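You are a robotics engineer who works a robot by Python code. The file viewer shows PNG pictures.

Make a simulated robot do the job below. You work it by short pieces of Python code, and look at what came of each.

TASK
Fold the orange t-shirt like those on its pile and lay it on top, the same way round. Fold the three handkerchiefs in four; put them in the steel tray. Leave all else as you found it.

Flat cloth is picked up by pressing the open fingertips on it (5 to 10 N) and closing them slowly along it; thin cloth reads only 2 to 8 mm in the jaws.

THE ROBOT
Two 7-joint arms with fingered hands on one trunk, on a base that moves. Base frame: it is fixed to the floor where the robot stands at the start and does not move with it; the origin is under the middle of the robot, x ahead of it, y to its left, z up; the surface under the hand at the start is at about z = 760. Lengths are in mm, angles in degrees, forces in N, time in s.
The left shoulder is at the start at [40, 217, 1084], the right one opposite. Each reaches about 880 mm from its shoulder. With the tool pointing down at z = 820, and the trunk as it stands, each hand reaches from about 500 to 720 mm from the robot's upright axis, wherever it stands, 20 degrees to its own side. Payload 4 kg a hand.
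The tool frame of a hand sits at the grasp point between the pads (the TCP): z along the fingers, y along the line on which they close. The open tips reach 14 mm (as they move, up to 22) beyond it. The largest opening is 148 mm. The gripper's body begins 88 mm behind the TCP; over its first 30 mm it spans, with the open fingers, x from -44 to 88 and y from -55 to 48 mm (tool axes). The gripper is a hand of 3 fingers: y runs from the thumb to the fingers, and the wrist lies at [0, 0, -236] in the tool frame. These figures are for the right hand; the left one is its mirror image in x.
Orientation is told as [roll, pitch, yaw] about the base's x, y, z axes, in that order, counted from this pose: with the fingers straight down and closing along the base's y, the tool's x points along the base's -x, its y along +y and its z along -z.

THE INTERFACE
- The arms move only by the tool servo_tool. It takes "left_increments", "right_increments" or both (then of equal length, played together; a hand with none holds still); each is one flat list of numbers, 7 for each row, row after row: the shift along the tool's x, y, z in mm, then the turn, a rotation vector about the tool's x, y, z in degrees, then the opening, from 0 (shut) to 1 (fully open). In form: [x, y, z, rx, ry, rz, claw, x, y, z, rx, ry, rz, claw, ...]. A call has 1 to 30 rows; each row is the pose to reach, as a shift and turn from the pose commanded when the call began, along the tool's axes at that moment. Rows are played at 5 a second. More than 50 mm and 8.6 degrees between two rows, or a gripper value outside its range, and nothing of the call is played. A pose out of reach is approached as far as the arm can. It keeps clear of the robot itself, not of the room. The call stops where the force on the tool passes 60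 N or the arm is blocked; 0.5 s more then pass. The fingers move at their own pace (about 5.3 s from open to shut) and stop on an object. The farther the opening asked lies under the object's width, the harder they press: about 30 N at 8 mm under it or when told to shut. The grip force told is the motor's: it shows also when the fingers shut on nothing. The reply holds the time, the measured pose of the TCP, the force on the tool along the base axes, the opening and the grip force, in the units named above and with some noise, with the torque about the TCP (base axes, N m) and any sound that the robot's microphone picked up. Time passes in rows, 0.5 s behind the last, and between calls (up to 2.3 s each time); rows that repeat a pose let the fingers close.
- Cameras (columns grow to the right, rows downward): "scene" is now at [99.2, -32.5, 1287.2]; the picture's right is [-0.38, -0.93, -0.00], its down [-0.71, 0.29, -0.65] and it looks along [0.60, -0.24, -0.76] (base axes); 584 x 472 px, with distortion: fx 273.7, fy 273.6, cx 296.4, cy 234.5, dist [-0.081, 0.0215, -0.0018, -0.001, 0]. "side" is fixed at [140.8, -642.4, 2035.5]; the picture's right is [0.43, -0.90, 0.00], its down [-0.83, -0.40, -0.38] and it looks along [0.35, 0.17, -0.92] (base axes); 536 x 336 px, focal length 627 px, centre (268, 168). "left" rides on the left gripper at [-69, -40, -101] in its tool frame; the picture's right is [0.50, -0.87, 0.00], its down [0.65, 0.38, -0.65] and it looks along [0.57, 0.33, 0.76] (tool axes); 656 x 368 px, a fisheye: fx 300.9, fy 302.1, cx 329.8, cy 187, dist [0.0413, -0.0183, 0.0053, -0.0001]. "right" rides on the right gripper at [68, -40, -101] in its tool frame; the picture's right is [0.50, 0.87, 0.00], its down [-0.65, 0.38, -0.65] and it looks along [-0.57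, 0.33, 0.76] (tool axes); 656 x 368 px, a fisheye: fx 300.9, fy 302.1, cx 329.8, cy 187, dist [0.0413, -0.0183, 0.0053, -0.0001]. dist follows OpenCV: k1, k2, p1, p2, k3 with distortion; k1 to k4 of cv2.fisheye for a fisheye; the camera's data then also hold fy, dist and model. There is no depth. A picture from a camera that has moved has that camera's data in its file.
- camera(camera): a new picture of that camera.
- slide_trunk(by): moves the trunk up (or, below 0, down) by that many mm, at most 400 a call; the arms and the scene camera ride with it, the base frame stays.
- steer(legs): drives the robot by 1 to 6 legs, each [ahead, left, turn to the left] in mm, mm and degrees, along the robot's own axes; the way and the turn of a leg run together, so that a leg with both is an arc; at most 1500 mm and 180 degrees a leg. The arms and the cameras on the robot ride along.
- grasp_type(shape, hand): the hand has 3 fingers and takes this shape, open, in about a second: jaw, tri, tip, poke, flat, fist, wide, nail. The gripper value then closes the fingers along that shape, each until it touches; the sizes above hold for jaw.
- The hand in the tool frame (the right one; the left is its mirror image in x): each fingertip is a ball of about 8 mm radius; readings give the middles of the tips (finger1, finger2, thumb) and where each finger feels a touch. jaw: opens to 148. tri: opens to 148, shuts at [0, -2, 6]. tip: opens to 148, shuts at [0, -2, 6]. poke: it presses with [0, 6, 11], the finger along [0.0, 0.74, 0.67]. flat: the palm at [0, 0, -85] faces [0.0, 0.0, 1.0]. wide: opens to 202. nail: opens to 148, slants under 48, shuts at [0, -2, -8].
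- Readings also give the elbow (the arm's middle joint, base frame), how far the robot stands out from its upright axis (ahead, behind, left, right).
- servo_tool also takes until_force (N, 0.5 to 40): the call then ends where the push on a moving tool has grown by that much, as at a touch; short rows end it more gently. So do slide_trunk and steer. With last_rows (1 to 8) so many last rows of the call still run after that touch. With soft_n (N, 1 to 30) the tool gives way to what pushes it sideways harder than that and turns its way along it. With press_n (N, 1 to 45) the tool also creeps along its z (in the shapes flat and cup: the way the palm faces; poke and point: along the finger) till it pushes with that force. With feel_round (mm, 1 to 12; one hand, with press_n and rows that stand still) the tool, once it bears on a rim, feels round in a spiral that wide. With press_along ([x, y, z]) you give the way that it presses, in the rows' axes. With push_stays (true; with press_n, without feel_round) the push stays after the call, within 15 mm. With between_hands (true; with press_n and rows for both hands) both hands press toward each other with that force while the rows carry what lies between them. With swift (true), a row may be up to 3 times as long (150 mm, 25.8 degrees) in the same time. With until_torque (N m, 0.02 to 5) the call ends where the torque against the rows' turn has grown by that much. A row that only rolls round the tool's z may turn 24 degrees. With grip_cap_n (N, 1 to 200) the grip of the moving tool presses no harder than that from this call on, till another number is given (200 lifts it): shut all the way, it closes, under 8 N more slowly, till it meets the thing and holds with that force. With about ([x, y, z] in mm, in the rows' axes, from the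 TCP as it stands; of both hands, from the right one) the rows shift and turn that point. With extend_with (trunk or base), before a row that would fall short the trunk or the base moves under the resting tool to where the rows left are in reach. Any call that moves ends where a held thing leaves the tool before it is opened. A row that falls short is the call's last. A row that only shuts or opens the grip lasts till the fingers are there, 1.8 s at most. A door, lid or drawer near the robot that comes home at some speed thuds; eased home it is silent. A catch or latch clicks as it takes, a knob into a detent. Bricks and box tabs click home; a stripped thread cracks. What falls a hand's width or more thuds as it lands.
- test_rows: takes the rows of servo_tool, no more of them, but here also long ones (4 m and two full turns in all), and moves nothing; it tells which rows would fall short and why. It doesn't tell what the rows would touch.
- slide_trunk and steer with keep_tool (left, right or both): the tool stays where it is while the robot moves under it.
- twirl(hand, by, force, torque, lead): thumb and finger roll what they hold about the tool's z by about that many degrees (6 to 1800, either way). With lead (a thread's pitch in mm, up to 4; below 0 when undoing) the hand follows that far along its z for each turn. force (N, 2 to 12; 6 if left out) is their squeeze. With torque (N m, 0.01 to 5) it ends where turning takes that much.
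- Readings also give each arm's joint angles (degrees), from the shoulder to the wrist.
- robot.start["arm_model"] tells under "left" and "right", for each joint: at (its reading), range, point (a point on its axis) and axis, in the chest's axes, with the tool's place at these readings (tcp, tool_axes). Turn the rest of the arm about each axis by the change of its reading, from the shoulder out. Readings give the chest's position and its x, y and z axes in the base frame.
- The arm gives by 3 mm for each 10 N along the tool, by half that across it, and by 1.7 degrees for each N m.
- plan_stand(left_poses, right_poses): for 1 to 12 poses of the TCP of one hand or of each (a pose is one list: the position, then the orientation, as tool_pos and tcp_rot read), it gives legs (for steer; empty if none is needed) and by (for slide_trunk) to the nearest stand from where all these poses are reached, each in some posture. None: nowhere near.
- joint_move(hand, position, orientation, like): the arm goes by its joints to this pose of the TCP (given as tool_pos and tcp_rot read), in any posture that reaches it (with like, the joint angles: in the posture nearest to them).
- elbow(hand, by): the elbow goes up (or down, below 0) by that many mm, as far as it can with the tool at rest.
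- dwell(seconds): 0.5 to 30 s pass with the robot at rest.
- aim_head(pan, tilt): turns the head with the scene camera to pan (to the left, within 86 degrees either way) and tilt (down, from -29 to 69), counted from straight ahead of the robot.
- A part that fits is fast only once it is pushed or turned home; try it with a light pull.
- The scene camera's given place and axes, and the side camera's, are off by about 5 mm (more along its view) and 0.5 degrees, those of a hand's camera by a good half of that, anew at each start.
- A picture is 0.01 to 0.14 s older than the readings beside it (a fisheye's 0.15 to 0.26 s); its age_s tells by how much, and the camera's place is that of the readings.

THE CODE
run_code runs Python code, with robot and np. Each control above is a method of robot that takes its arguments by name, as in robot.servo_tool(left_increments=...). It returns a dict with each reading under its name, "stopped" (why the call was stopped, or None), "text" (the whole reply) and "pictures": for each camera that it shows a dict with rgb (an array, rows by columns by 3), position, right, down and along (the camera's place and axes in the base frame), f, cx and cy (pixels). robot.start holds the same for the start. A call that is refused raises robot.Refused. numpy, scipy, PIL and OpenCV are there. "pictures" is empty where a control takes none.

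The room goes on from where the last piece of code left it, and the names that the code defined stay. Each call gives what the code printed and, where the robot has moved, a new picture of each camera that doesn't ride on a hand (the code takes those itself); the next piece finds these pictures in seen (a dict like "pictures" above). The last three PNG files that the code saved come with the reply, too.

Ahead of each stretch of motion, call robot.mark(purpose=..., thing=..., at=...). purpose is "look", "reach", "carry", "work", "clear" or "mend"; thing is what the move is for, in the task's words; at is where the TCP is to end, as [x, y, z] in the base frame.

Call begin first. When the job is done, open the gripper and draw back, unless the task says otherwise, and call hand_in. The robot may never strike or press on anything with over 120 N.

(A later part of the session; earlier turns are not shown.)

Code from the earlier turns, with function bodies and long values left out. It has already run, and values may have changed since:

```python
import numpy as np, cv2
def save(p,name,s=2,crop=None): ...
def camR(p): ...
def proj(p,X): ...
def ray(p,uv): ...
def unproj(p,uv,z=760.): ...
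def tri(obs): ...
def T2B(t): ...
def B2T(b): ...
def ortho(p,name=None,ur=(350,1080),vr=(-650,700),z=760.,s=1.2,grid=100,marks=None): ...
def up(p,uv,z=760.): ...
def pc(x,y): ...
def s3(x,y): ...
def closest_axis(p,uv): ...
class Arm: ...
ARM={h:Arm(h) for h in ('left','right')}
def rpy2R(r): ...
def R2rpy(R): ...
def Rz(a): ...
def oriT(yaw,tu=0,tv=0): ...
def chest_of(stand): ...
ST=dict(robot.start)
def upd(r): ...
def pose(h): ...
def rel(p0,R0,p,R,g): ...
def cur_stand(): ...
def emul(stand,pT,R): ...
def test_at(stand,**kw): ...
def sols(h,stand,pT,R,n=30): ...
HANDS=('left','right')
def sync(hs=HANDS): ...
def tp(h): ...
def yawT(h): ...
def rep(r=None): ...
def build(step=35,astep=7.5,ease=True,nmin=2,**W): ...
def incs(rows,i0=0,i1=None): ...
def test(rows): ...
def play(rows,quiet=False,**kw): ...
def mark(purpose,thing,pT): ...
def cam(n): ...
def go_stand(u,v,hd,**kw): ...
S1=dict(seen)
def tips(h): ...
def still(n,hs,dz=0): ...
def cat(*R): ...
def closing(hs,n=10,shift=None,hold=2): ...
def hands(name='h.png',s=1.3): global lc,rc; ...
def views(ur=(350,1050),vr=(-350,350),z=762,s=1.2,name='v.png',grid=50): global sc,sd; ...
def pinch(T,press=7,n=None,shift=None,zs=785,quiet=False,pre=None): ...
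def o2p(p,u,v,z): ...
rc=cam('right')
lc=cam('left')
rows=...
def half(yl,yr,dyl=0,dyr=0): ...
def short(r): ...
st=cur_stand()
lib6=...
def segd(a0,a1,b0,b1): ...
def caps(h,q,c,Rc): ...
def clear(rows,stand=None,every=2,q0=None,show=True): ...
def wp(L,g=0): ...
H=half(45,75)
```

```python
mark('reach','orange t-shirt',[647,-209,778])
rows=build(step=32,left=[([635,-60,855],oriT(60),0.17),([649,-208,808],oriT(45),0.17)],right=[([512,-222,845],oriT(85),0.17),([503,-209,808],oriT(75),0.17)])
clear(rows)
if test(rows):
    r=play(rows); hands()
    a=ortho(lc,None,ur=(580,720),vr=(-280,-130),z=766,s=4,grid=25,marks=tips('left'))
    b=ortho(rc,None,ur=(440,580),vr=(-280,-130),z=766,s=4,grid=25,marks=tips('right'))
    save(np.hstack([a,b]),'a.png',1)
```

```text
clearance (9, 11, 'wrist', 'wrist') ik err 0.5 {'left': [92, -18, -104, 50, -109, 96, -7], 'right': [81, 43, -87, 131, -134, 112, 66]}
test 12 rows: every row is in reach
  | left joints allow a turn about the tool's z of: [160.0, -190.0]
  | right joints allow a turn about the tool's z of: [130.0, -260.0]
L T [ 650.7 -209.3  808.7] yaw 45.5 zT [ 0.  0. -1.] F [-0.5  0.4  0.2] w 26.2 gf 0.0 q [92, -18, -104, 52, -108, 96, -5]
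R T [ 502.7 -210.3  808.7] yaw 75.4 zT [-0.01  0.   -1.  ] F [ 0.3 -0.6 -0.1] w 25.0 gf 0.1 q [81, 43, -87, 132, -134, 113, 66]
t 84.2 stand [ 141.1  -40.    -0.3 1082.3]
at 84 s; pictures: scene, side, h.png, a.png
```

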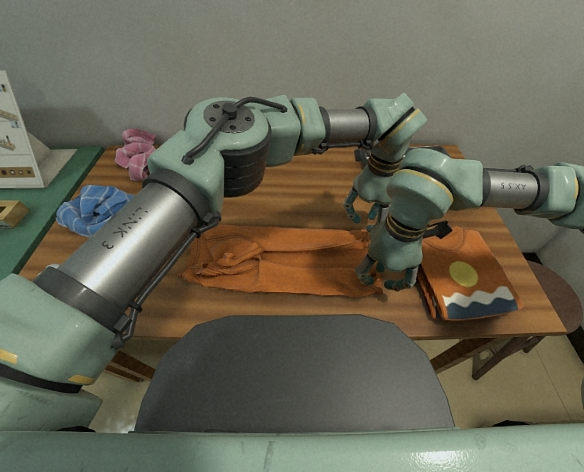

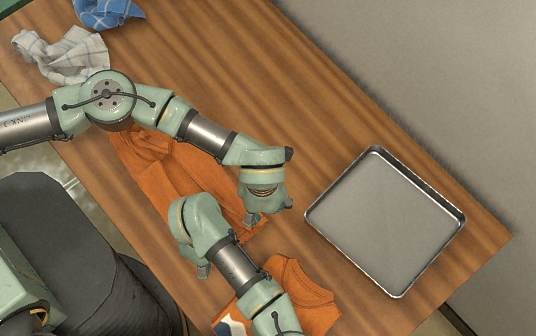

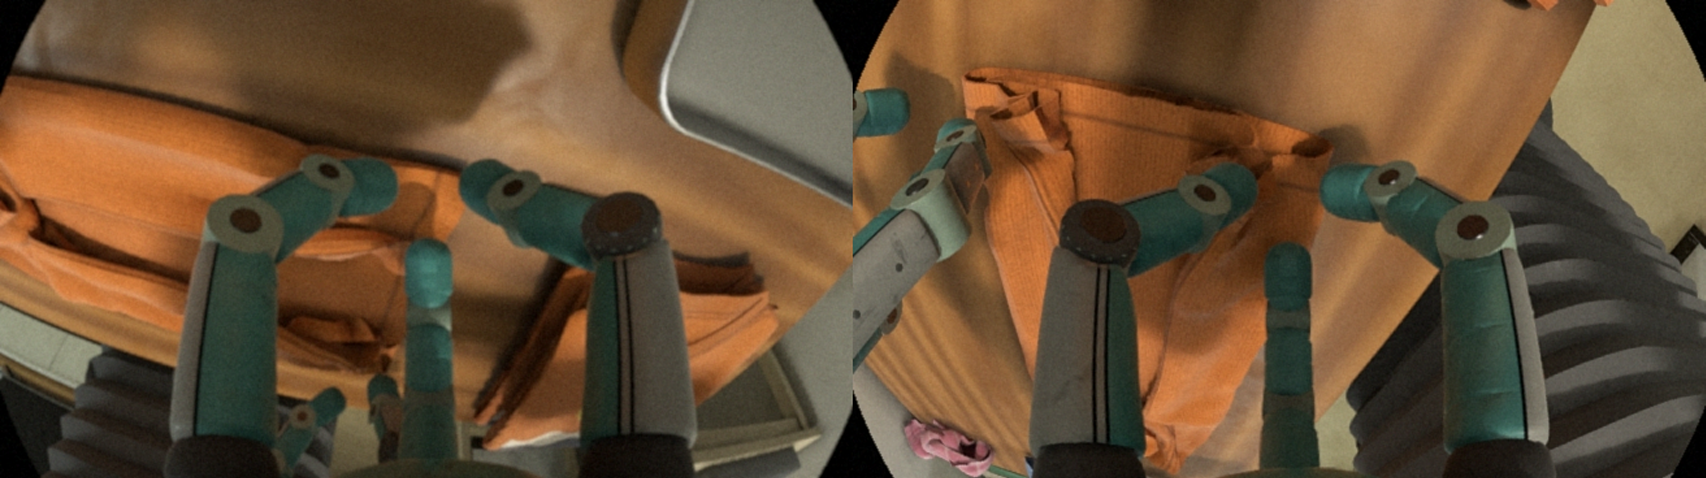

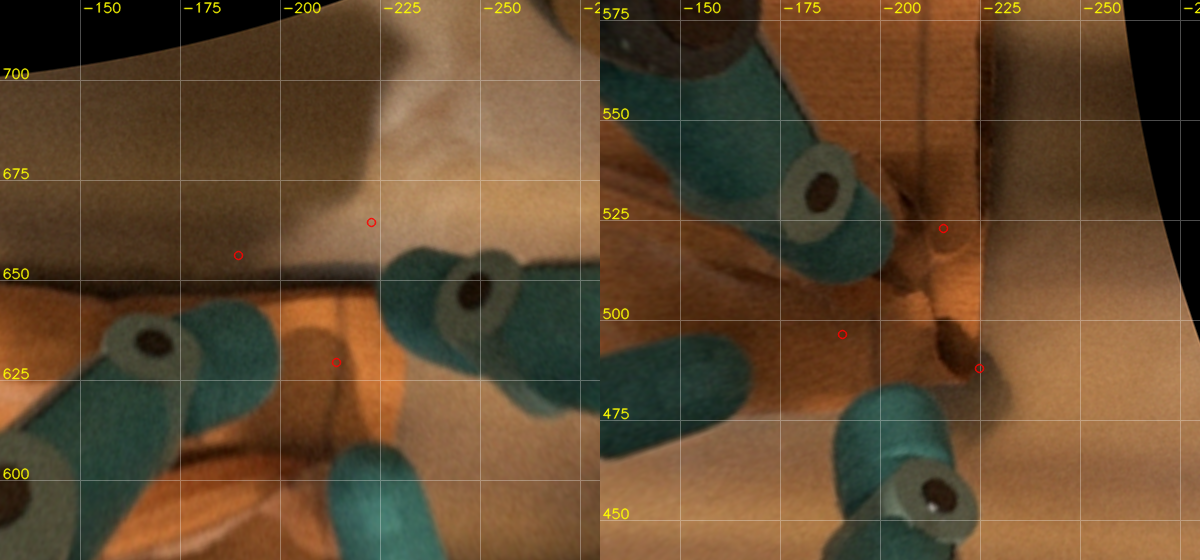

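```python
r=pinch({'left':(639,-213,45,785),'right':(500,-207,75,785)},press=6,pre={'left':[([640,-212,797],oriT(45),0.17)],'right':[([500,-207,797],oriT(75),0.17)]},quiet=True)
rep(r); l1=cam('left'); r1=cam('right')
mark('work','orange t-shirt',[638,-170,818])
rows=build(step=18,left=[([639,-168,818],oriT(48,-2),0)],right=[([501,-164,818],oriT(72,2),0)])
if test(rows): r=play(rows); hands()
save(np.hstack([l1['rgb'],r1['rgb']]),'a.png',1.3)
```

```text
| left_mean force: [-0.4, 0.41, 3.21]
  | right_mean force: [0.23, -1.14, 3.38]
  | left joints allow a turn about the tool's z of: [170.0, -180.0]
  | right joints allow a turn about the tool's z of: [130.0, -270.0]
L T [ 640.9 -213.6  773.6] yaw 45.5 zT [ 0.  0. -1.] F [-0.4 -0.5  5.7] w 11.8 gf 30.3 q [89, -18, -105, 52, -110, 93, -2]
R T [ 500.3 -208.2  772.8] yaw 75.4 zT [-0.  0. -1.] F [ 0.4 -0.2  5.5] w 13.3 gf 30.1 q [76, 43, -89, 131, -138, 110, 67]
t 89.7 stand [ 141.1  -40.    -0.3 1082.4]
test 6 rows: every row is in reach
  | left joints allow a turn about the tool's z of: [170.0, -180.0]
  | right joints allow a turn about the tool's z of: [120.0, -270.0]
L T [ 639.1 -168.5  818.2] yaw 47.5 zT [-0.04  0.   -1.  ] F [-0.7 -0.6  0. ] w 11.5 gf 29.7 q [94, -10, -103, 64, -108, 96, 1]
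R T [ 500.9 -164.2  817.9] yaw 71.8 zT [ 0.03  0.   -1.  ] F [ 0.1 -0.5 -0.3] w 13.2 gf 29.9 q [81, 35, -85, 132, -137, 116, 76]
t 91.5 stand [ 141.1  -40.    -0.3 1082.3]
at 92 s; pictures: scene, side, h.png, a.png
```

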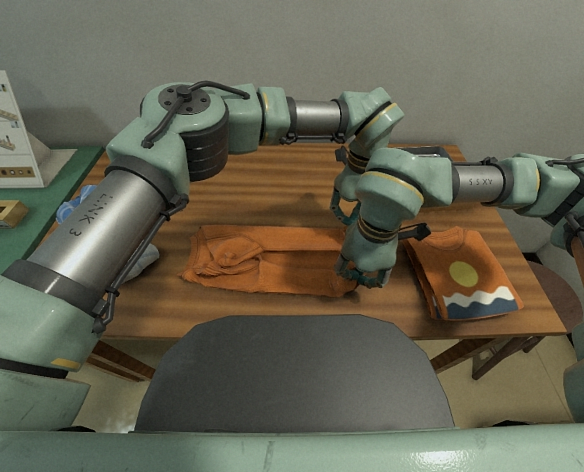

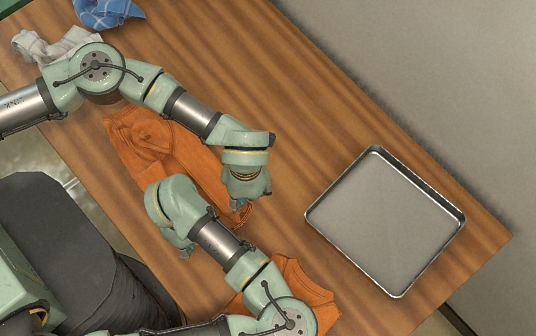

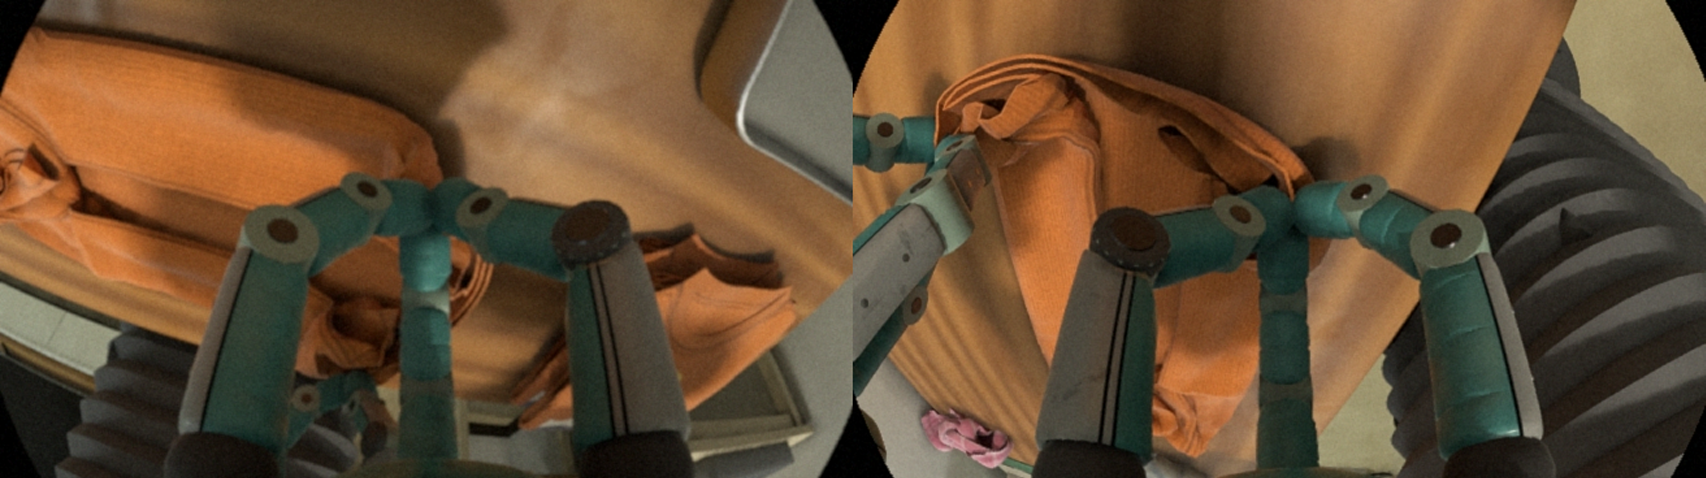

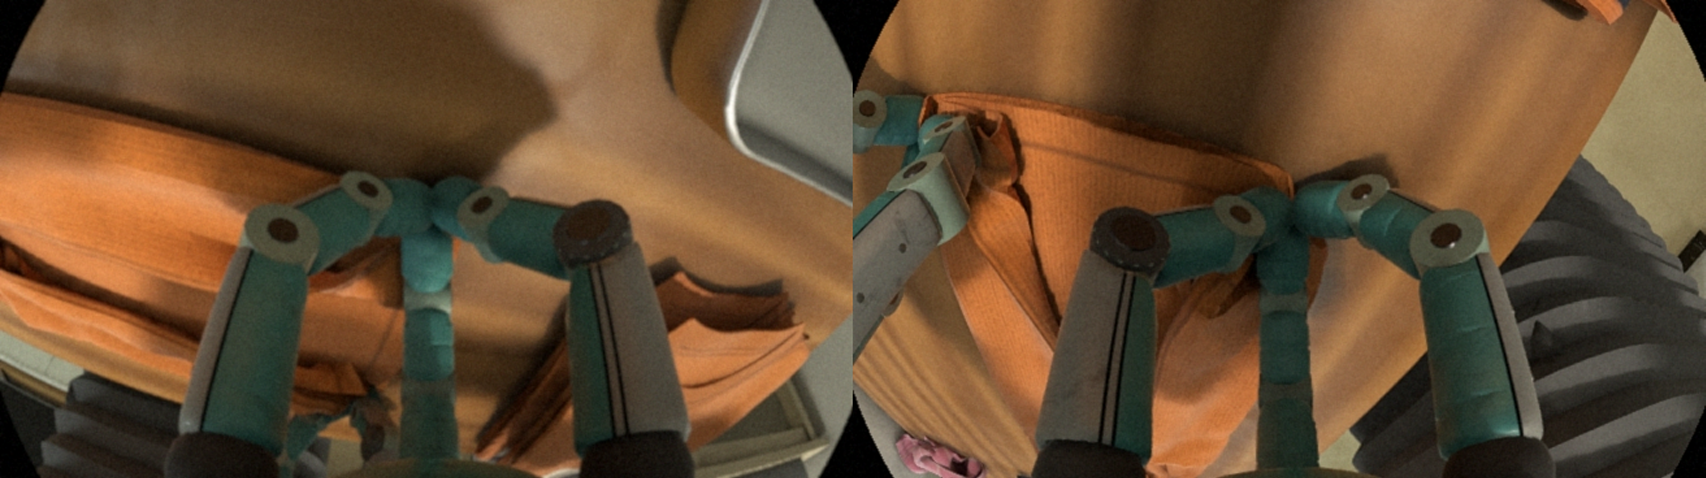

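```python
sync()
mark('work','orange t-shirt',[663,158,797])
rows=build(step=30,left=[([651,-90,893],oriT(55,-3),0),([657,-4,950],oriT(70,-3),0),([661,80,884],oriT(85,-3,-4),0),([663,158,799],oriT(98,-3,-10),0)],
           right=[([493,-88,893],oriT(66,2),0),([496,-4,950],oriT(58,2),0),([499,80,884],oriT(50,2),0),([502,158,799],oriT(44,2,0),0)])
clear(rows)
if test(rows):
    r=play(rows); hands(); views(ur=(430,780),vr=(-160,300),s=1.8)
```

```text
clearance (22, 0, 'wrist', 'wrist') ik err 0.1 {'left': [90, 40, -99, 90, -108, 90, 30], 'right': [78, -17, -86, 83, -144, 118, 106]}
test 17 rows: every row is in reach
  | left joints allow a turn about the tool's z of: [200.0, -170.0]
  | right joints allow a turn about the tool's z of: [80.0, -290.0]
L T [661.7 158.6 798.5] yaw 97.7 zT [-0.05 -0.18 -0.98] F [-1.3  0.6 -0.3] w 11.4 gf 29.8 q [89, 41, -98, 92, -109, 90, 31]
R T [501.3 159.4 797.3] yaw 43.9 zT [ 0.04 -0.   -1.  ] F [ 1.1 -1.2  0.2] w 13.1 gf 29.8 q [80, -17, -88, 84, -141, 116, 109]
t 96.3 stand [ 141.1  -40.    -0.3 1081.7]
at 98 s; pictures: scene, side, h.png, v.png
```

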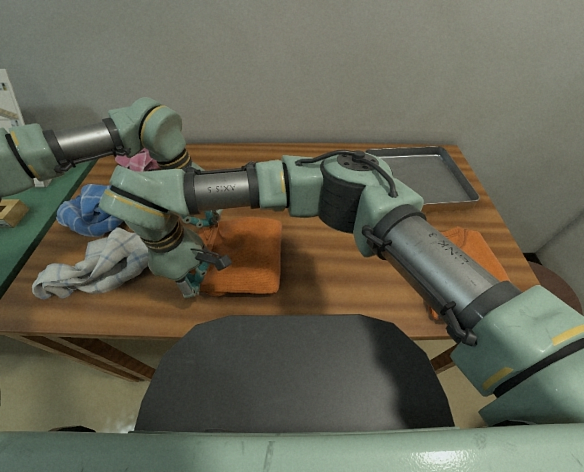

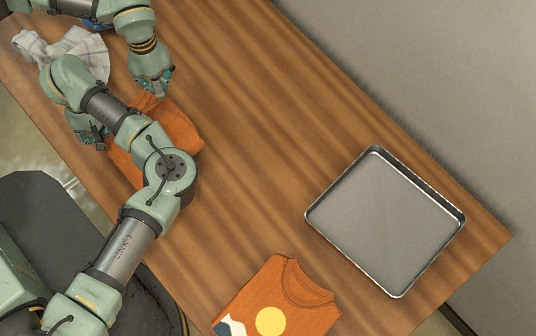

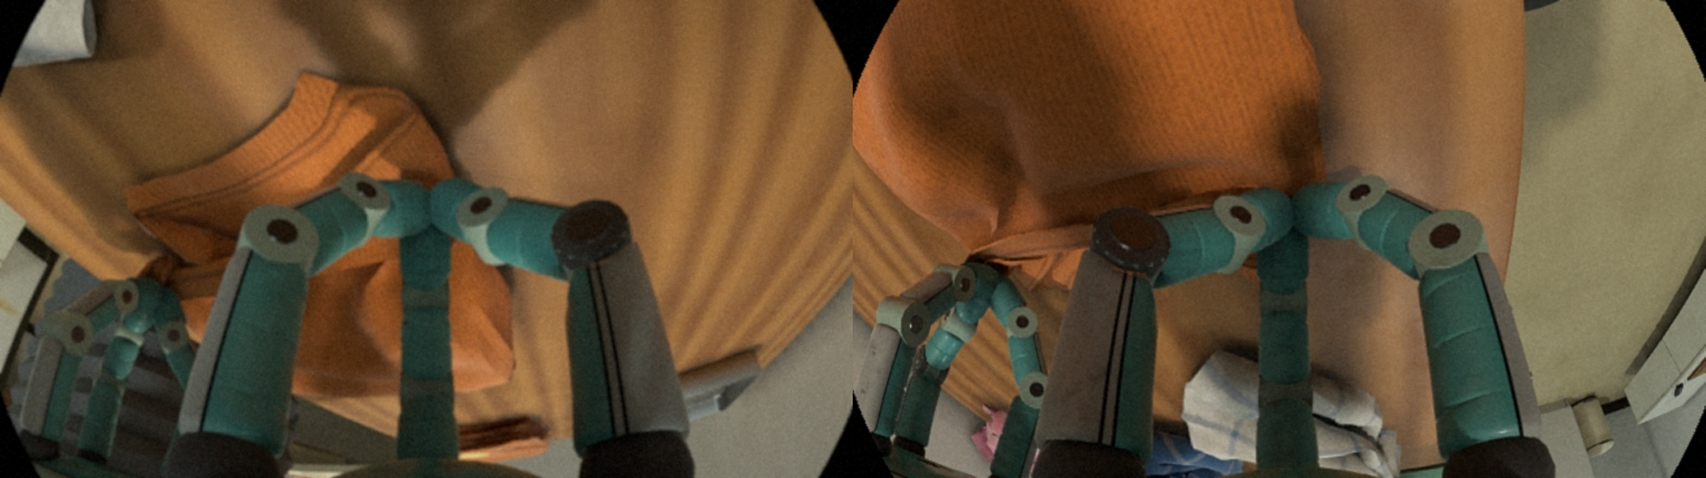

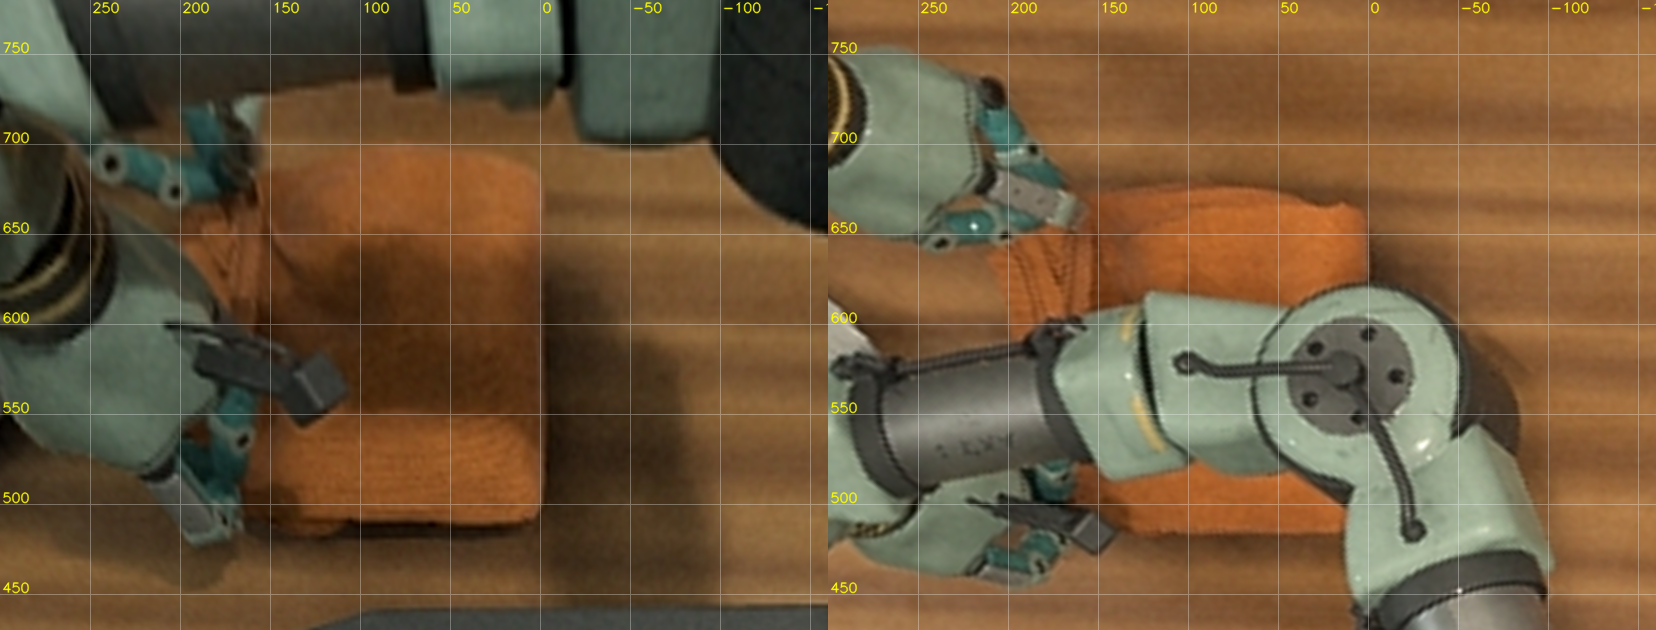

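```python
mark('work','orange t-shirt',[662,196,792])
rowsA=build(step=16,left=[([662,196,792],oriT(100,-3,-10),0)],right=[([503,196,790],oriT(44,2,4),0)])
clear(rowsA)
if test(rowsA):
    r=play(rowsA,quiet=True)
    mark('clear','orange t-shirt',[660,110,850])
    rows=build(step=24,left=[([663,201,794],oriT(100,-3,-10),0.15),([664,198,826],oriT(90,-3,-5),0.2),([662,110,855],oriT(62),0.24)],
               right=[([502,201,792],oriT(44,2,4),0.15),([501,198,826],oriT(52,2,2),0.2),([498,100,855],oriT(72),0.24)])
    clear(rows)
    if test(rows): r=play(rows)
    hands(); views(ur=(430,780),vr=(-160,300),s=1.8)
```

```text
clearance (44, 0, 'fore', 'wrist') ik err 0.5 {'left': [89, 44, -99, 90, -108, 90, 27], 'right': [77, -20, -87, 78, -142, 111, 108]}
test 5 rows: every row is in reach
clearance (27, 8, 'fore', 'wrist') ik err 0.2 {'left': [100, 30, -104, 93, -112, 97, 4], 'right': [88, -7, -86, 97, -130, 115, 84]}
test 12 rows: every row is in reach
  | left joints allow a turn about the tool's z of: [180.0, -200.0]
  | right joints allow a turn about the tool's z of: [110.0, -260.0]
L T [660.5 111.  854. ] yaw 62.1 zT [-0. -0. -1.] F [ 0.3  0.3 -0.2] w 33.0 gf 0.0 q [100, 31, -104, 95, -112, 97, 5]
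R T [496.5 100.9 854.2] yaw 72.1 zT [ 0.  0. -1.] F [ 0.5 -0.3  0. ] w 34.1 gf 0.1 q [89, -8, -87, 97, -129, 115, 85]
t 103.7 stand [ 141.1  -40.    -0.3 1081.7]
at 104 s; pictures: scene, side, h.png, v.png
```

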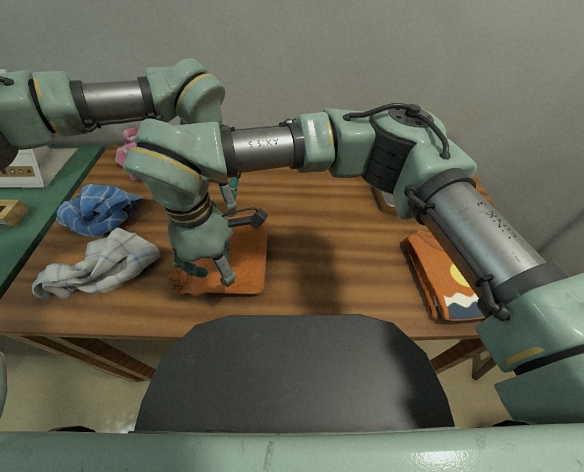

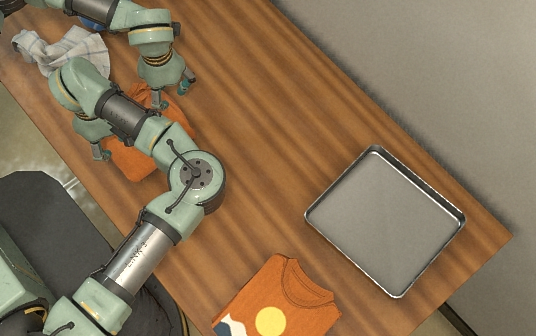

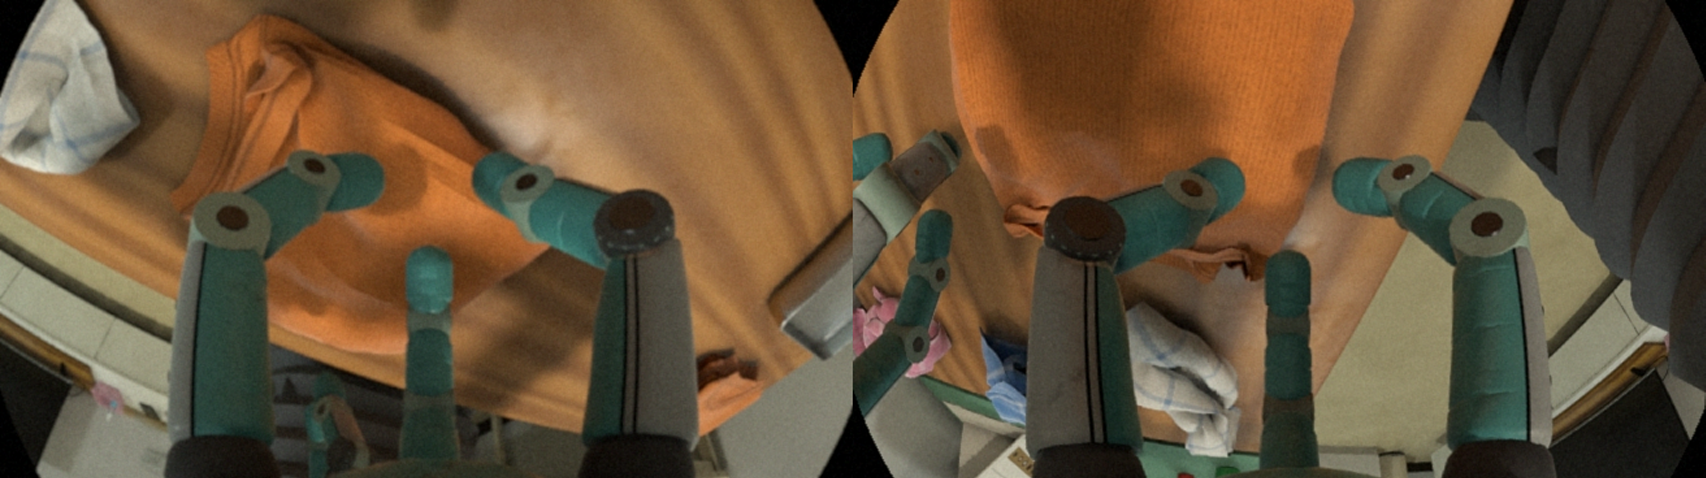

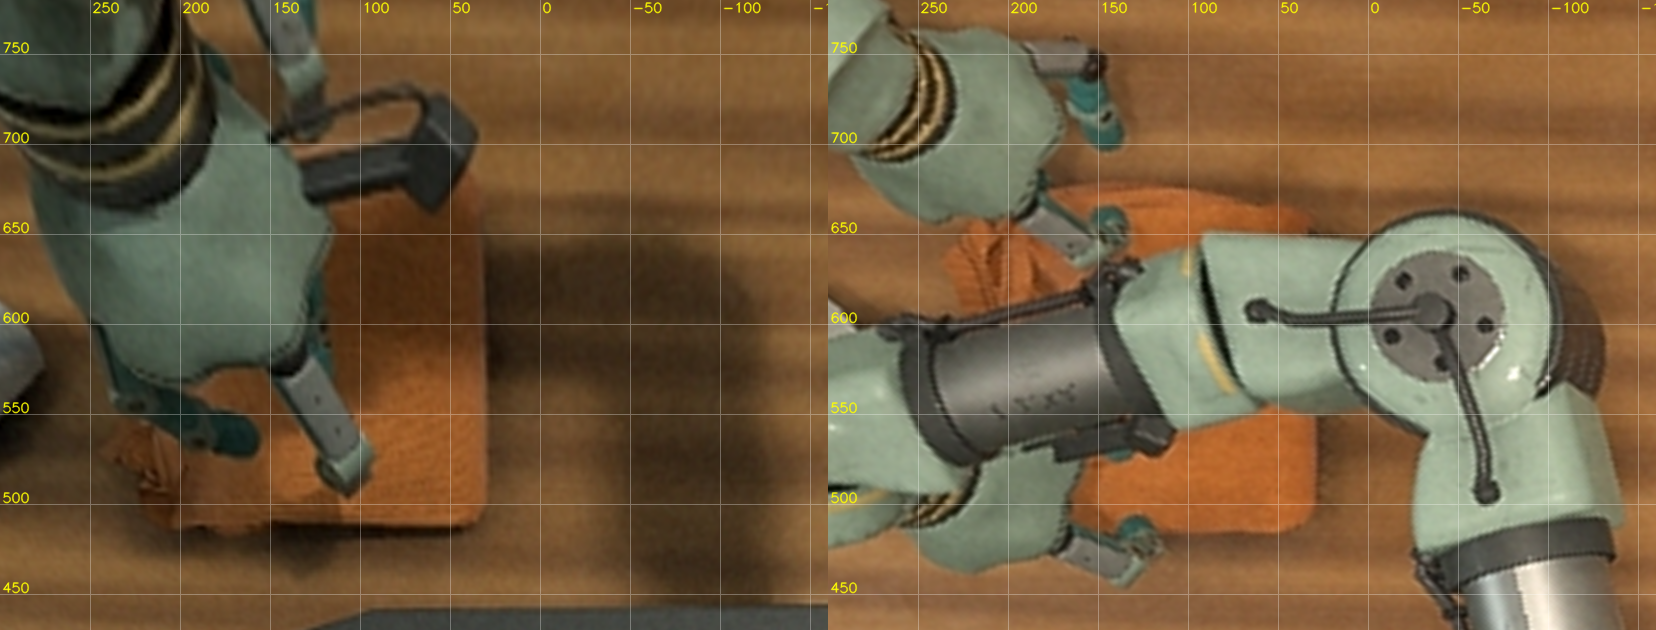

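```python
mark('look','room beside the pile',tp('right'))
r=upd(robot.aim_head(pan=-68,tilt=35)); sync()
scR=cam('scene'); save(scR,'a.png',2)
print(up(S1['scene'],[[470,392],[584,362],[472,425]],0))
```

```text
[[  252.  -769.     0.]
 [  353. -1356.     0.]
 [  133.  -735.     0.]]
at 106 s; pictures: scene, side, a.png
```

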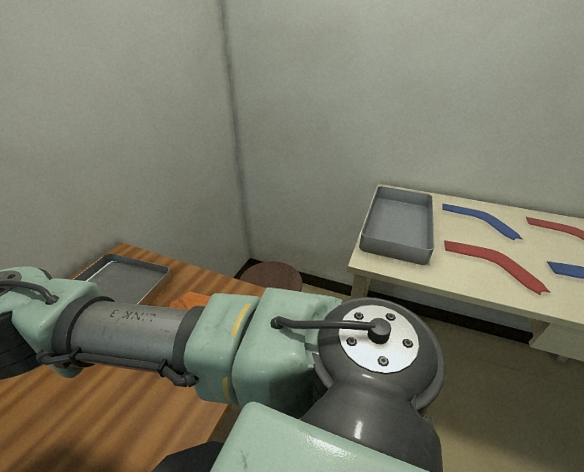

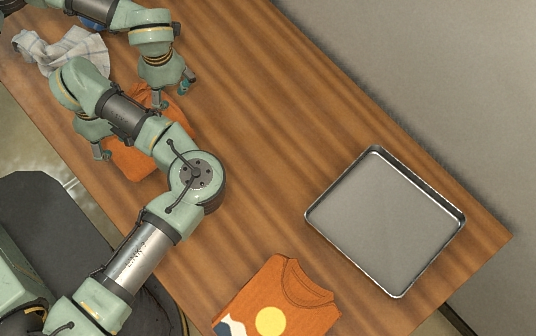

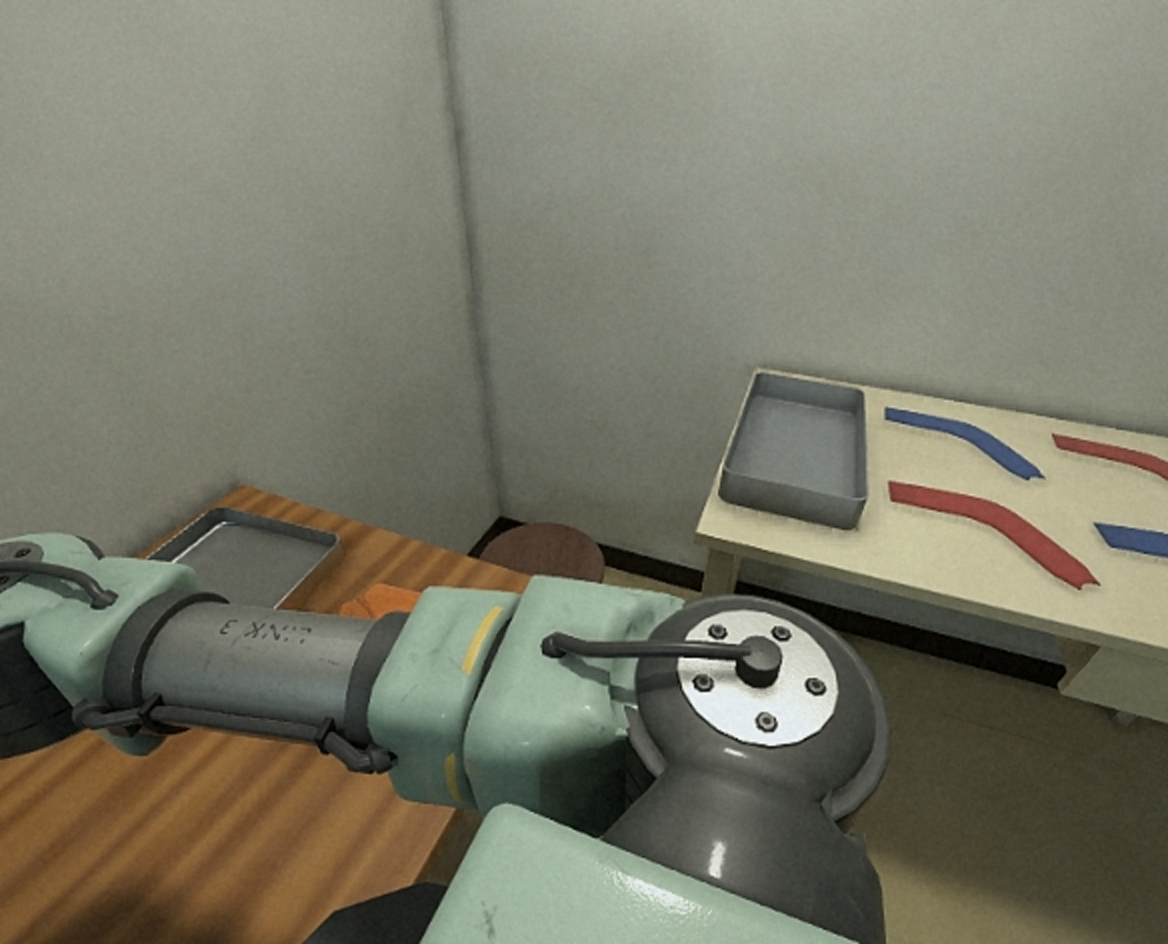

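```python
print('desk corner',up(scR,[[349,265],[584,326]],750))
mark('reach','orange t-shirt',[650,45,780])
r=upd(robot.aim_head(pan=0,tilt=52)); sync()
rows=build(step=28,left=[([652,44,822],oriT(-15),0.24)],right=[([501,44,822],oriT(15),0.24)])
clear(rows)
if test(rows):
    r=play(rows); hands()
    a=ortho(lc,None,ur=(580,720),vr=(-20,130),z=778,s=4,grid=25,marks=tips('left'))
    b=ortho(rc,None,ur=(440,580),vr=(-20,130),z=778,s=4,grid=25,marks=tips('right'))
    save(np.hstack([a,b]),'a.png',1)
def lay(t=25):
    d=np.array([np.cos(np.radians(6)),np.sin(np.radians(6)),0]); n=np.array([-d[1],d[0],0]); c=np.array([526,-392,0.])
    pts=[(165,1035),(115,1000),(10,915),(-92,830)]
    return dict(left=[(c+d*s+n*76+[0,0,z],oriT(81,t)) for s,z in pts],right=[(c+d*s-n*76+[0,0,z],oriT(111,t)) for s,z in pts])
for st in [(30,-385,0,1082),(60,-300,0,1082),(80,-250,0,1082),(30,-385,0,1182)]:
    print(st,short(test_at(st,**lay())))
```

```text
desk corner [[ 281. -772.  750.]
 [-338. -761.  750.]]
clearance (15, 12, 'wrist', 'wrist') ik err 0.4 {'left': [99, 21, -109, 92, -107, 88, -62], 'right': [78, 1, -82, 106, -143, 125, 135]}
test 13 rows: every row is in reach
  | left joints allow a turn about the tool's z of: [110.0, -260.0]
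  | right joints allow a turn about the tool's z of: [50.0, -330.0]
L T [652.2  44.4 822.1] yaw -14.8 zT [-0. -0. -1.] F [-0.6  0.5  0.1] w 33.0 gf 0.0 q [99, 22, -109, 94, -108, 88, -61]
R T [500.5  43.4 821.9] yaw 15.3 zT [-0. -0. -1.] F [ 0.3  0.  -0.3] w 34.1 gf 0.0 q [78, 0, -82, 106, -145, 126, 134]
t 110.2 stand [ 141.1  -40.    -0.3 1085.6]
(30, -385, 0, 1082) every row is in reach
(60, -300, 0, 1082) right hand would fall short: row 4 (row 4: joint 4 at its end (1 is at the shoulder); short by 30.0 mm and 0.0 degrees; the last pose is in reach with the trunk moved by 100.0 mm; with extend_with the robot looks for a place from which the rows are in reach)
(80, -250, 0, 1082) right hand would fall short: row 4 (row 4: joint 4 at its end (1 is at the shoulder); short by 62.0 mm and 0.0 degrees; the last pose is in reach with the trunk moved by 150.0 mm; with extend_with the robot looks for a place from which the rows are in reach)
(30, -385, 0, 1182) every row is in reach
at 110 s; pictures: scene, side, h.png, a.png
```

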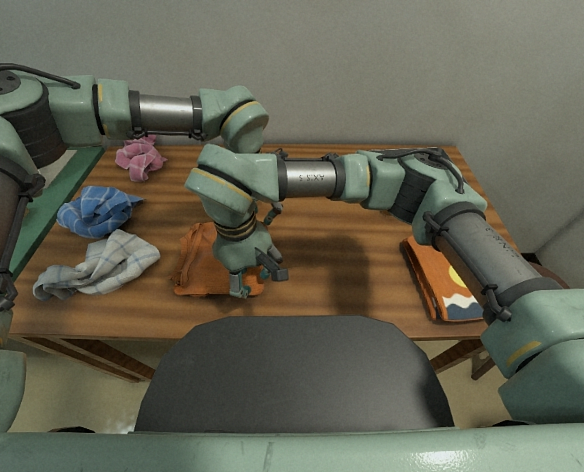

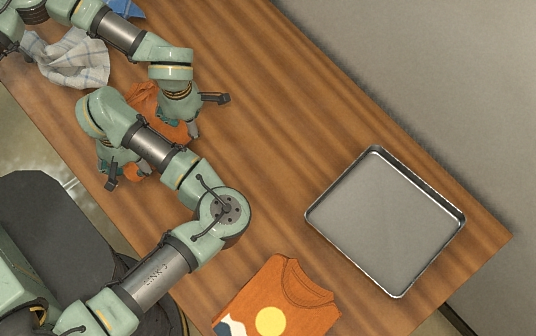

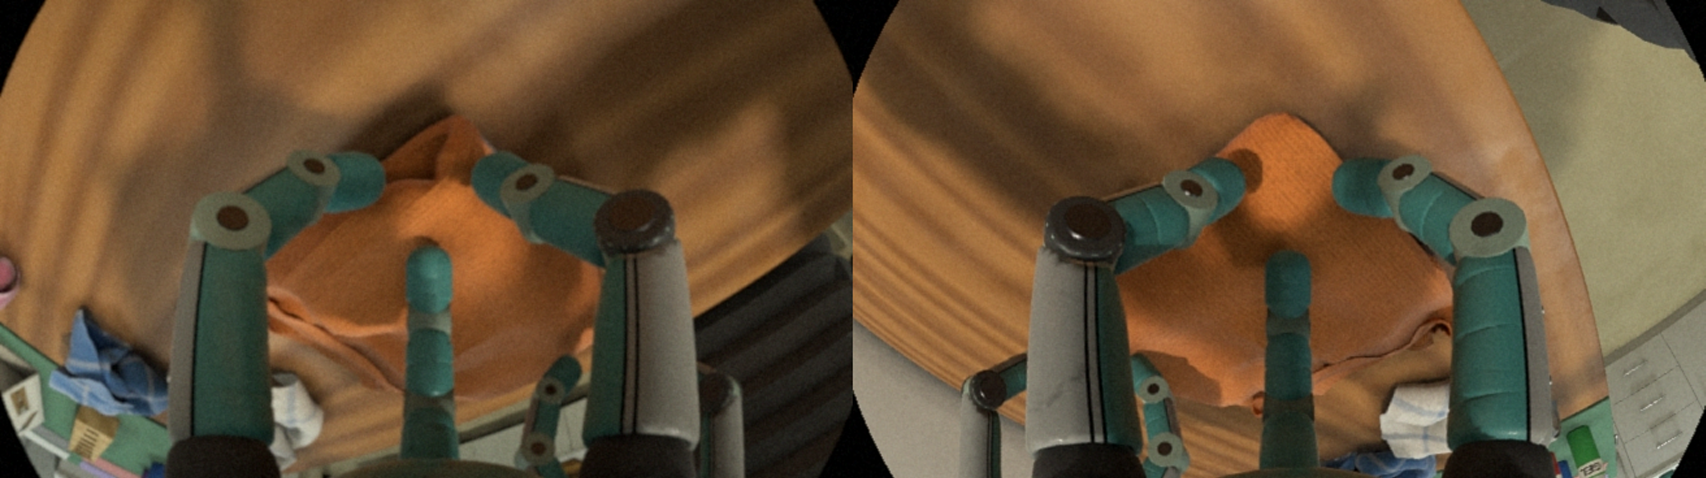

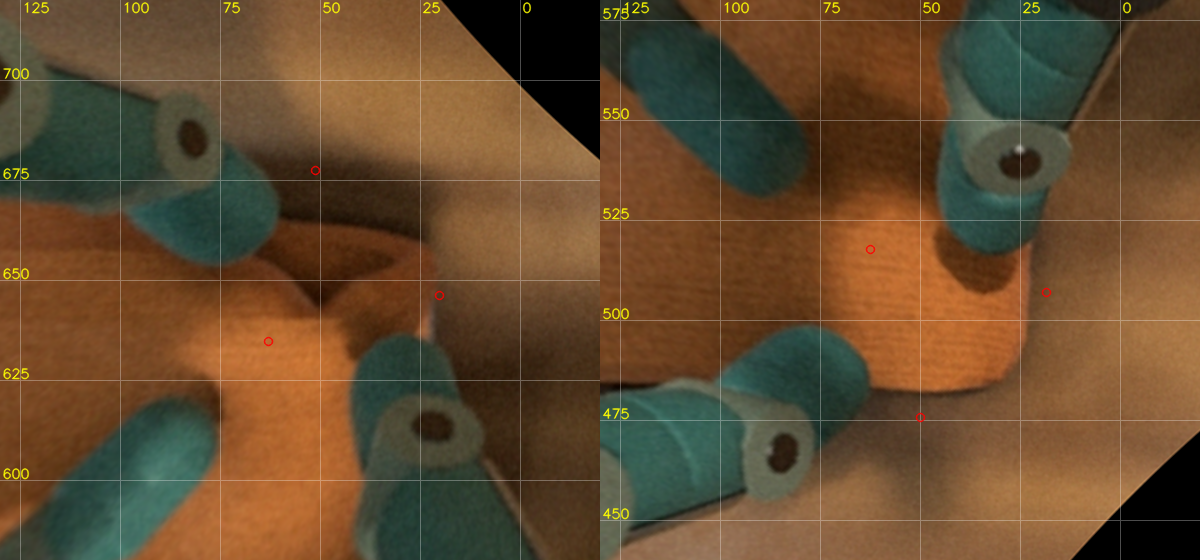

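```python
r=pinch({'left':(648,38,-15,790),'right':(499,38,15,790)},press=6,pre={'left':[([649,38,810],oriT(-15),0.24)],'right':[([499,38,810],oriT(15),0.24)]},quiet=True)
rep(r); l1=cam('left'); r1=cam('right')
mark('carry','orange t-shirt',[652,60,850])
rows=build(step=20,left=[([651,55,850],oriT(-12,-2),0)],right=[([496,55,850],oriT(18,2),0)])
if test(rows): r=play(rows); hands()
save(np.hstack([l1['rgb'],r1['rgb']]),'a.png',1.3)
```

```text
| left_mean force: [-0.9, 0.63, 3.65]
  | right_mean force: [0.43, -0.96, 3.49]
  | left joints allow a turn about the tool's z of: [110.0, -260.0]
  | right joints allow a turn about the tool's z of: [50.0, -330.0]
L T [647.6  37.9 779. ] yaw -14.8 zT [-0. -0. -1.] F [-2.   0.6  6. ] w 18.5 gf 29.6 q [95, 20, -110, 93, -111, 84, -58]
R T [499.3  37.3 775.5] yaw 15.3 zT [ 0. -0. -1.] F [ 1.7 -0.4  6.1] w 16.2 gf 30.3 q [73, 2, -85, 106, -148, 122, 135]
t 117.6 stand [ 141.1  -40.    -0.3 1085.6]
test 6 rows: every row is in reach
  | left joints allow a turn about the tool's z of: [110.0, -260.0]
  | right joints allow a turn about the tool's z of: [50.0, -320.0]
L T [651.   54.7 850.7] yaw -12.4 zT [-0.03 -0.   -1.  ] F [-2.5  0.3  0. ] w 18.4 gf 29.8 q [103, 23, -109, 93, -104, 92, -63]
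R T [495.7  54.7 849.9] yaw 17.5 zT [ 0.03 -0.   -1.  ] F [ 2.  -1.1 -0.9] w 16.1 gf 29.9 q [83, -2, -82, 107, -140, 125, 136]
t 120.3 stand [ 141.1  -40.    -0.3 1081.9]
at 121 s; pictures: scene, side, h.png, a.png
```

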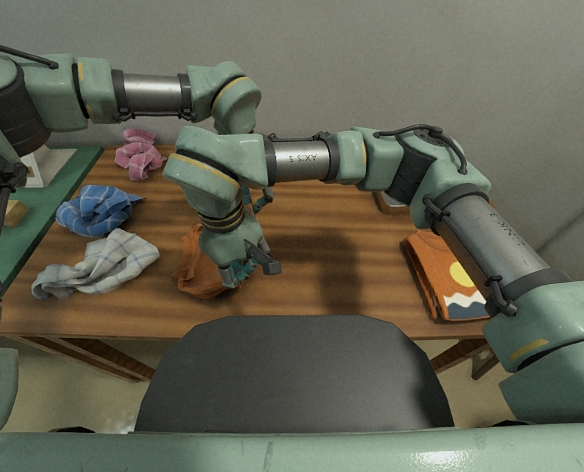

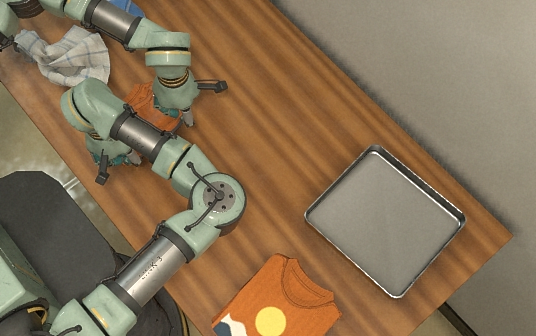

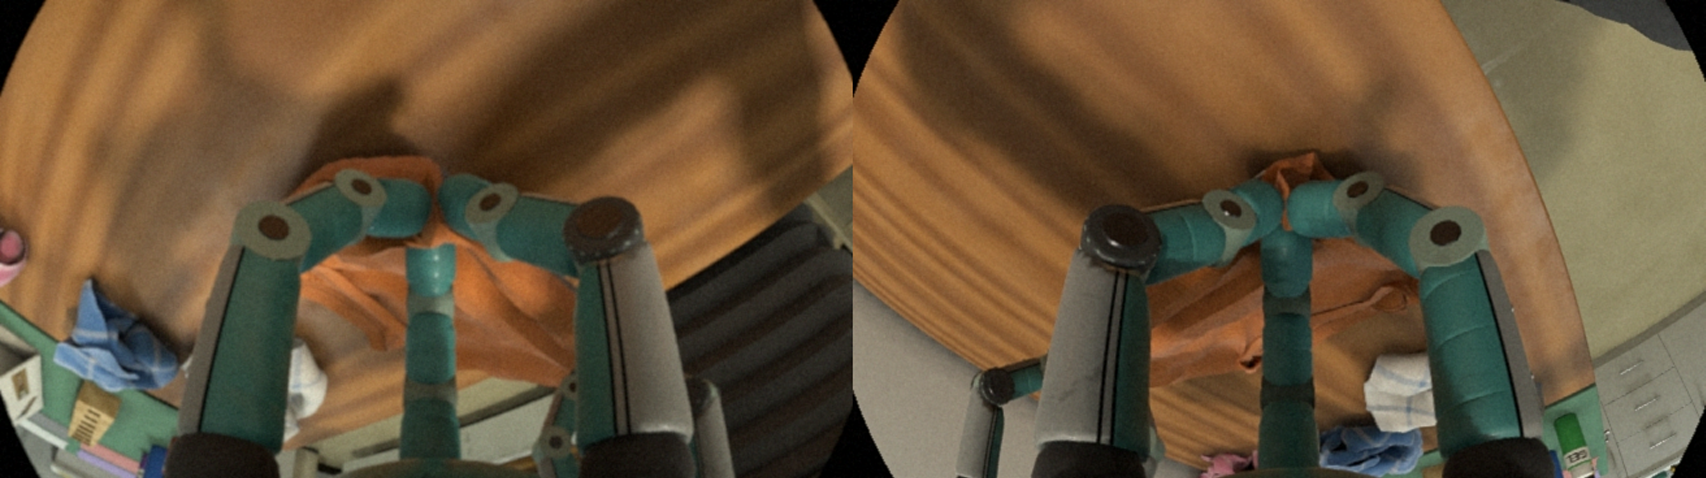

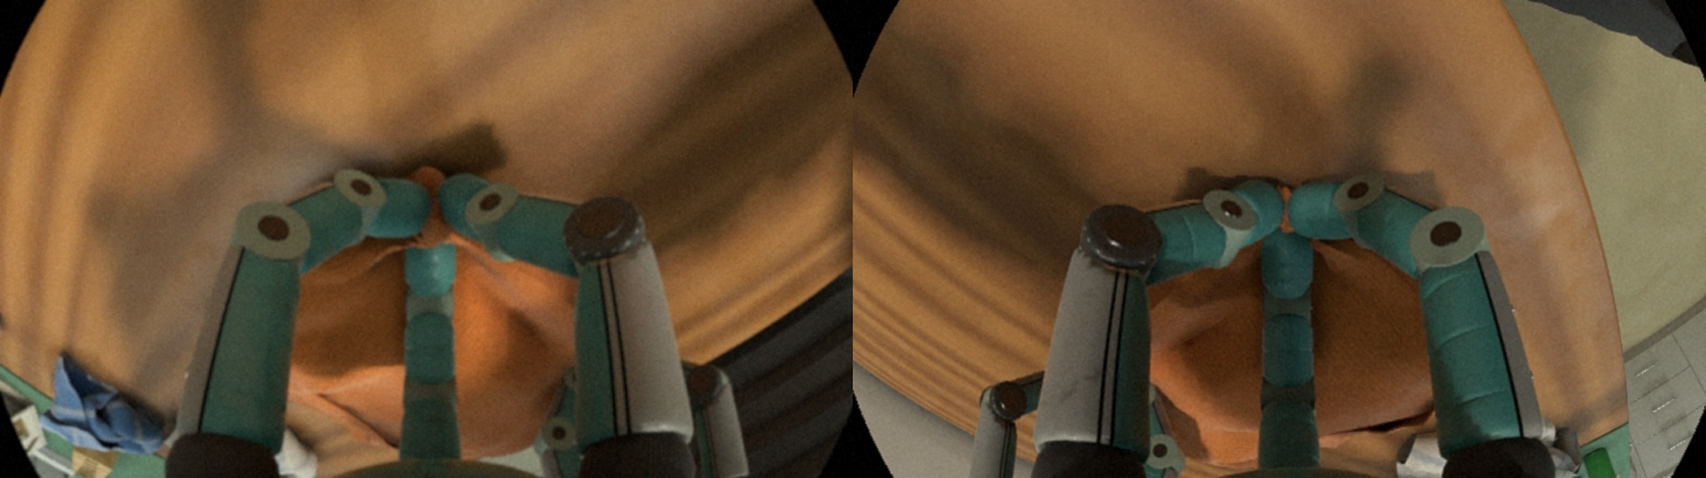

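```python
sync()
def pair(pts,half,yl,yr,g=0):
    L=[];R=[]
    for (u,v,z,th,t) in pts:
        n=np.array([np.cos(np.radians(th)),np.sin(np.radians(th)),0]); c=np.array([u,v,z],float)
        L.append((c+half*n,oriT(yl+th,t),g)); R.append((c-half*n,oriT(yr+th,t),g))
    return dict(left=L,right=R)
W=pair([(605,62,940,8,6),(655,45,1012,32,15),(722,8,1052,66,22),(785,-30,1060,96,25)],73,-15,15)
rows=build(step=30,astep=6,**W)
clear(rows)
mark('carry','orange t-shirt',[440,-328,830])
if test(rows):
    r=play(rows); hands()
```

```text
clearance (8, 4, 'wrist', 'wrist') ik err 0.3 {'left': [115, 17, -98, 74, -118, 99, 18], 'right': [113, 13, -96, 68, -120, 101, 2]}
test 21 rows: every row is in reach
  | left joints allow a turn about the tool's z of: [190.0, -170.0]
  | right joints allow a turn about the tool's z of: [190.0, -180.0]
L T [ 777.7   42.9 1059.5] yaw 80.0 zT [ 0.42  0.01 -0.91] F [ 0.  -0.9  1.2] w 18.0 gf 30.0 q [116, 18, -99, 76, -118, 99, 18]
R T [ 792.4 -101.2 1060.4] yaw 113.1 zT [ 0.43  0.   -0.9 ] F [-0.4 -2.3 -0.9] w 15.5 gf 30.5 q [114, 14, -96, 69, -119, 100, 4]
t 126.3 stand [ 141.1  -40.    -0.3 1081.9]
at 127 s; pictures: scene, side, h.png
```

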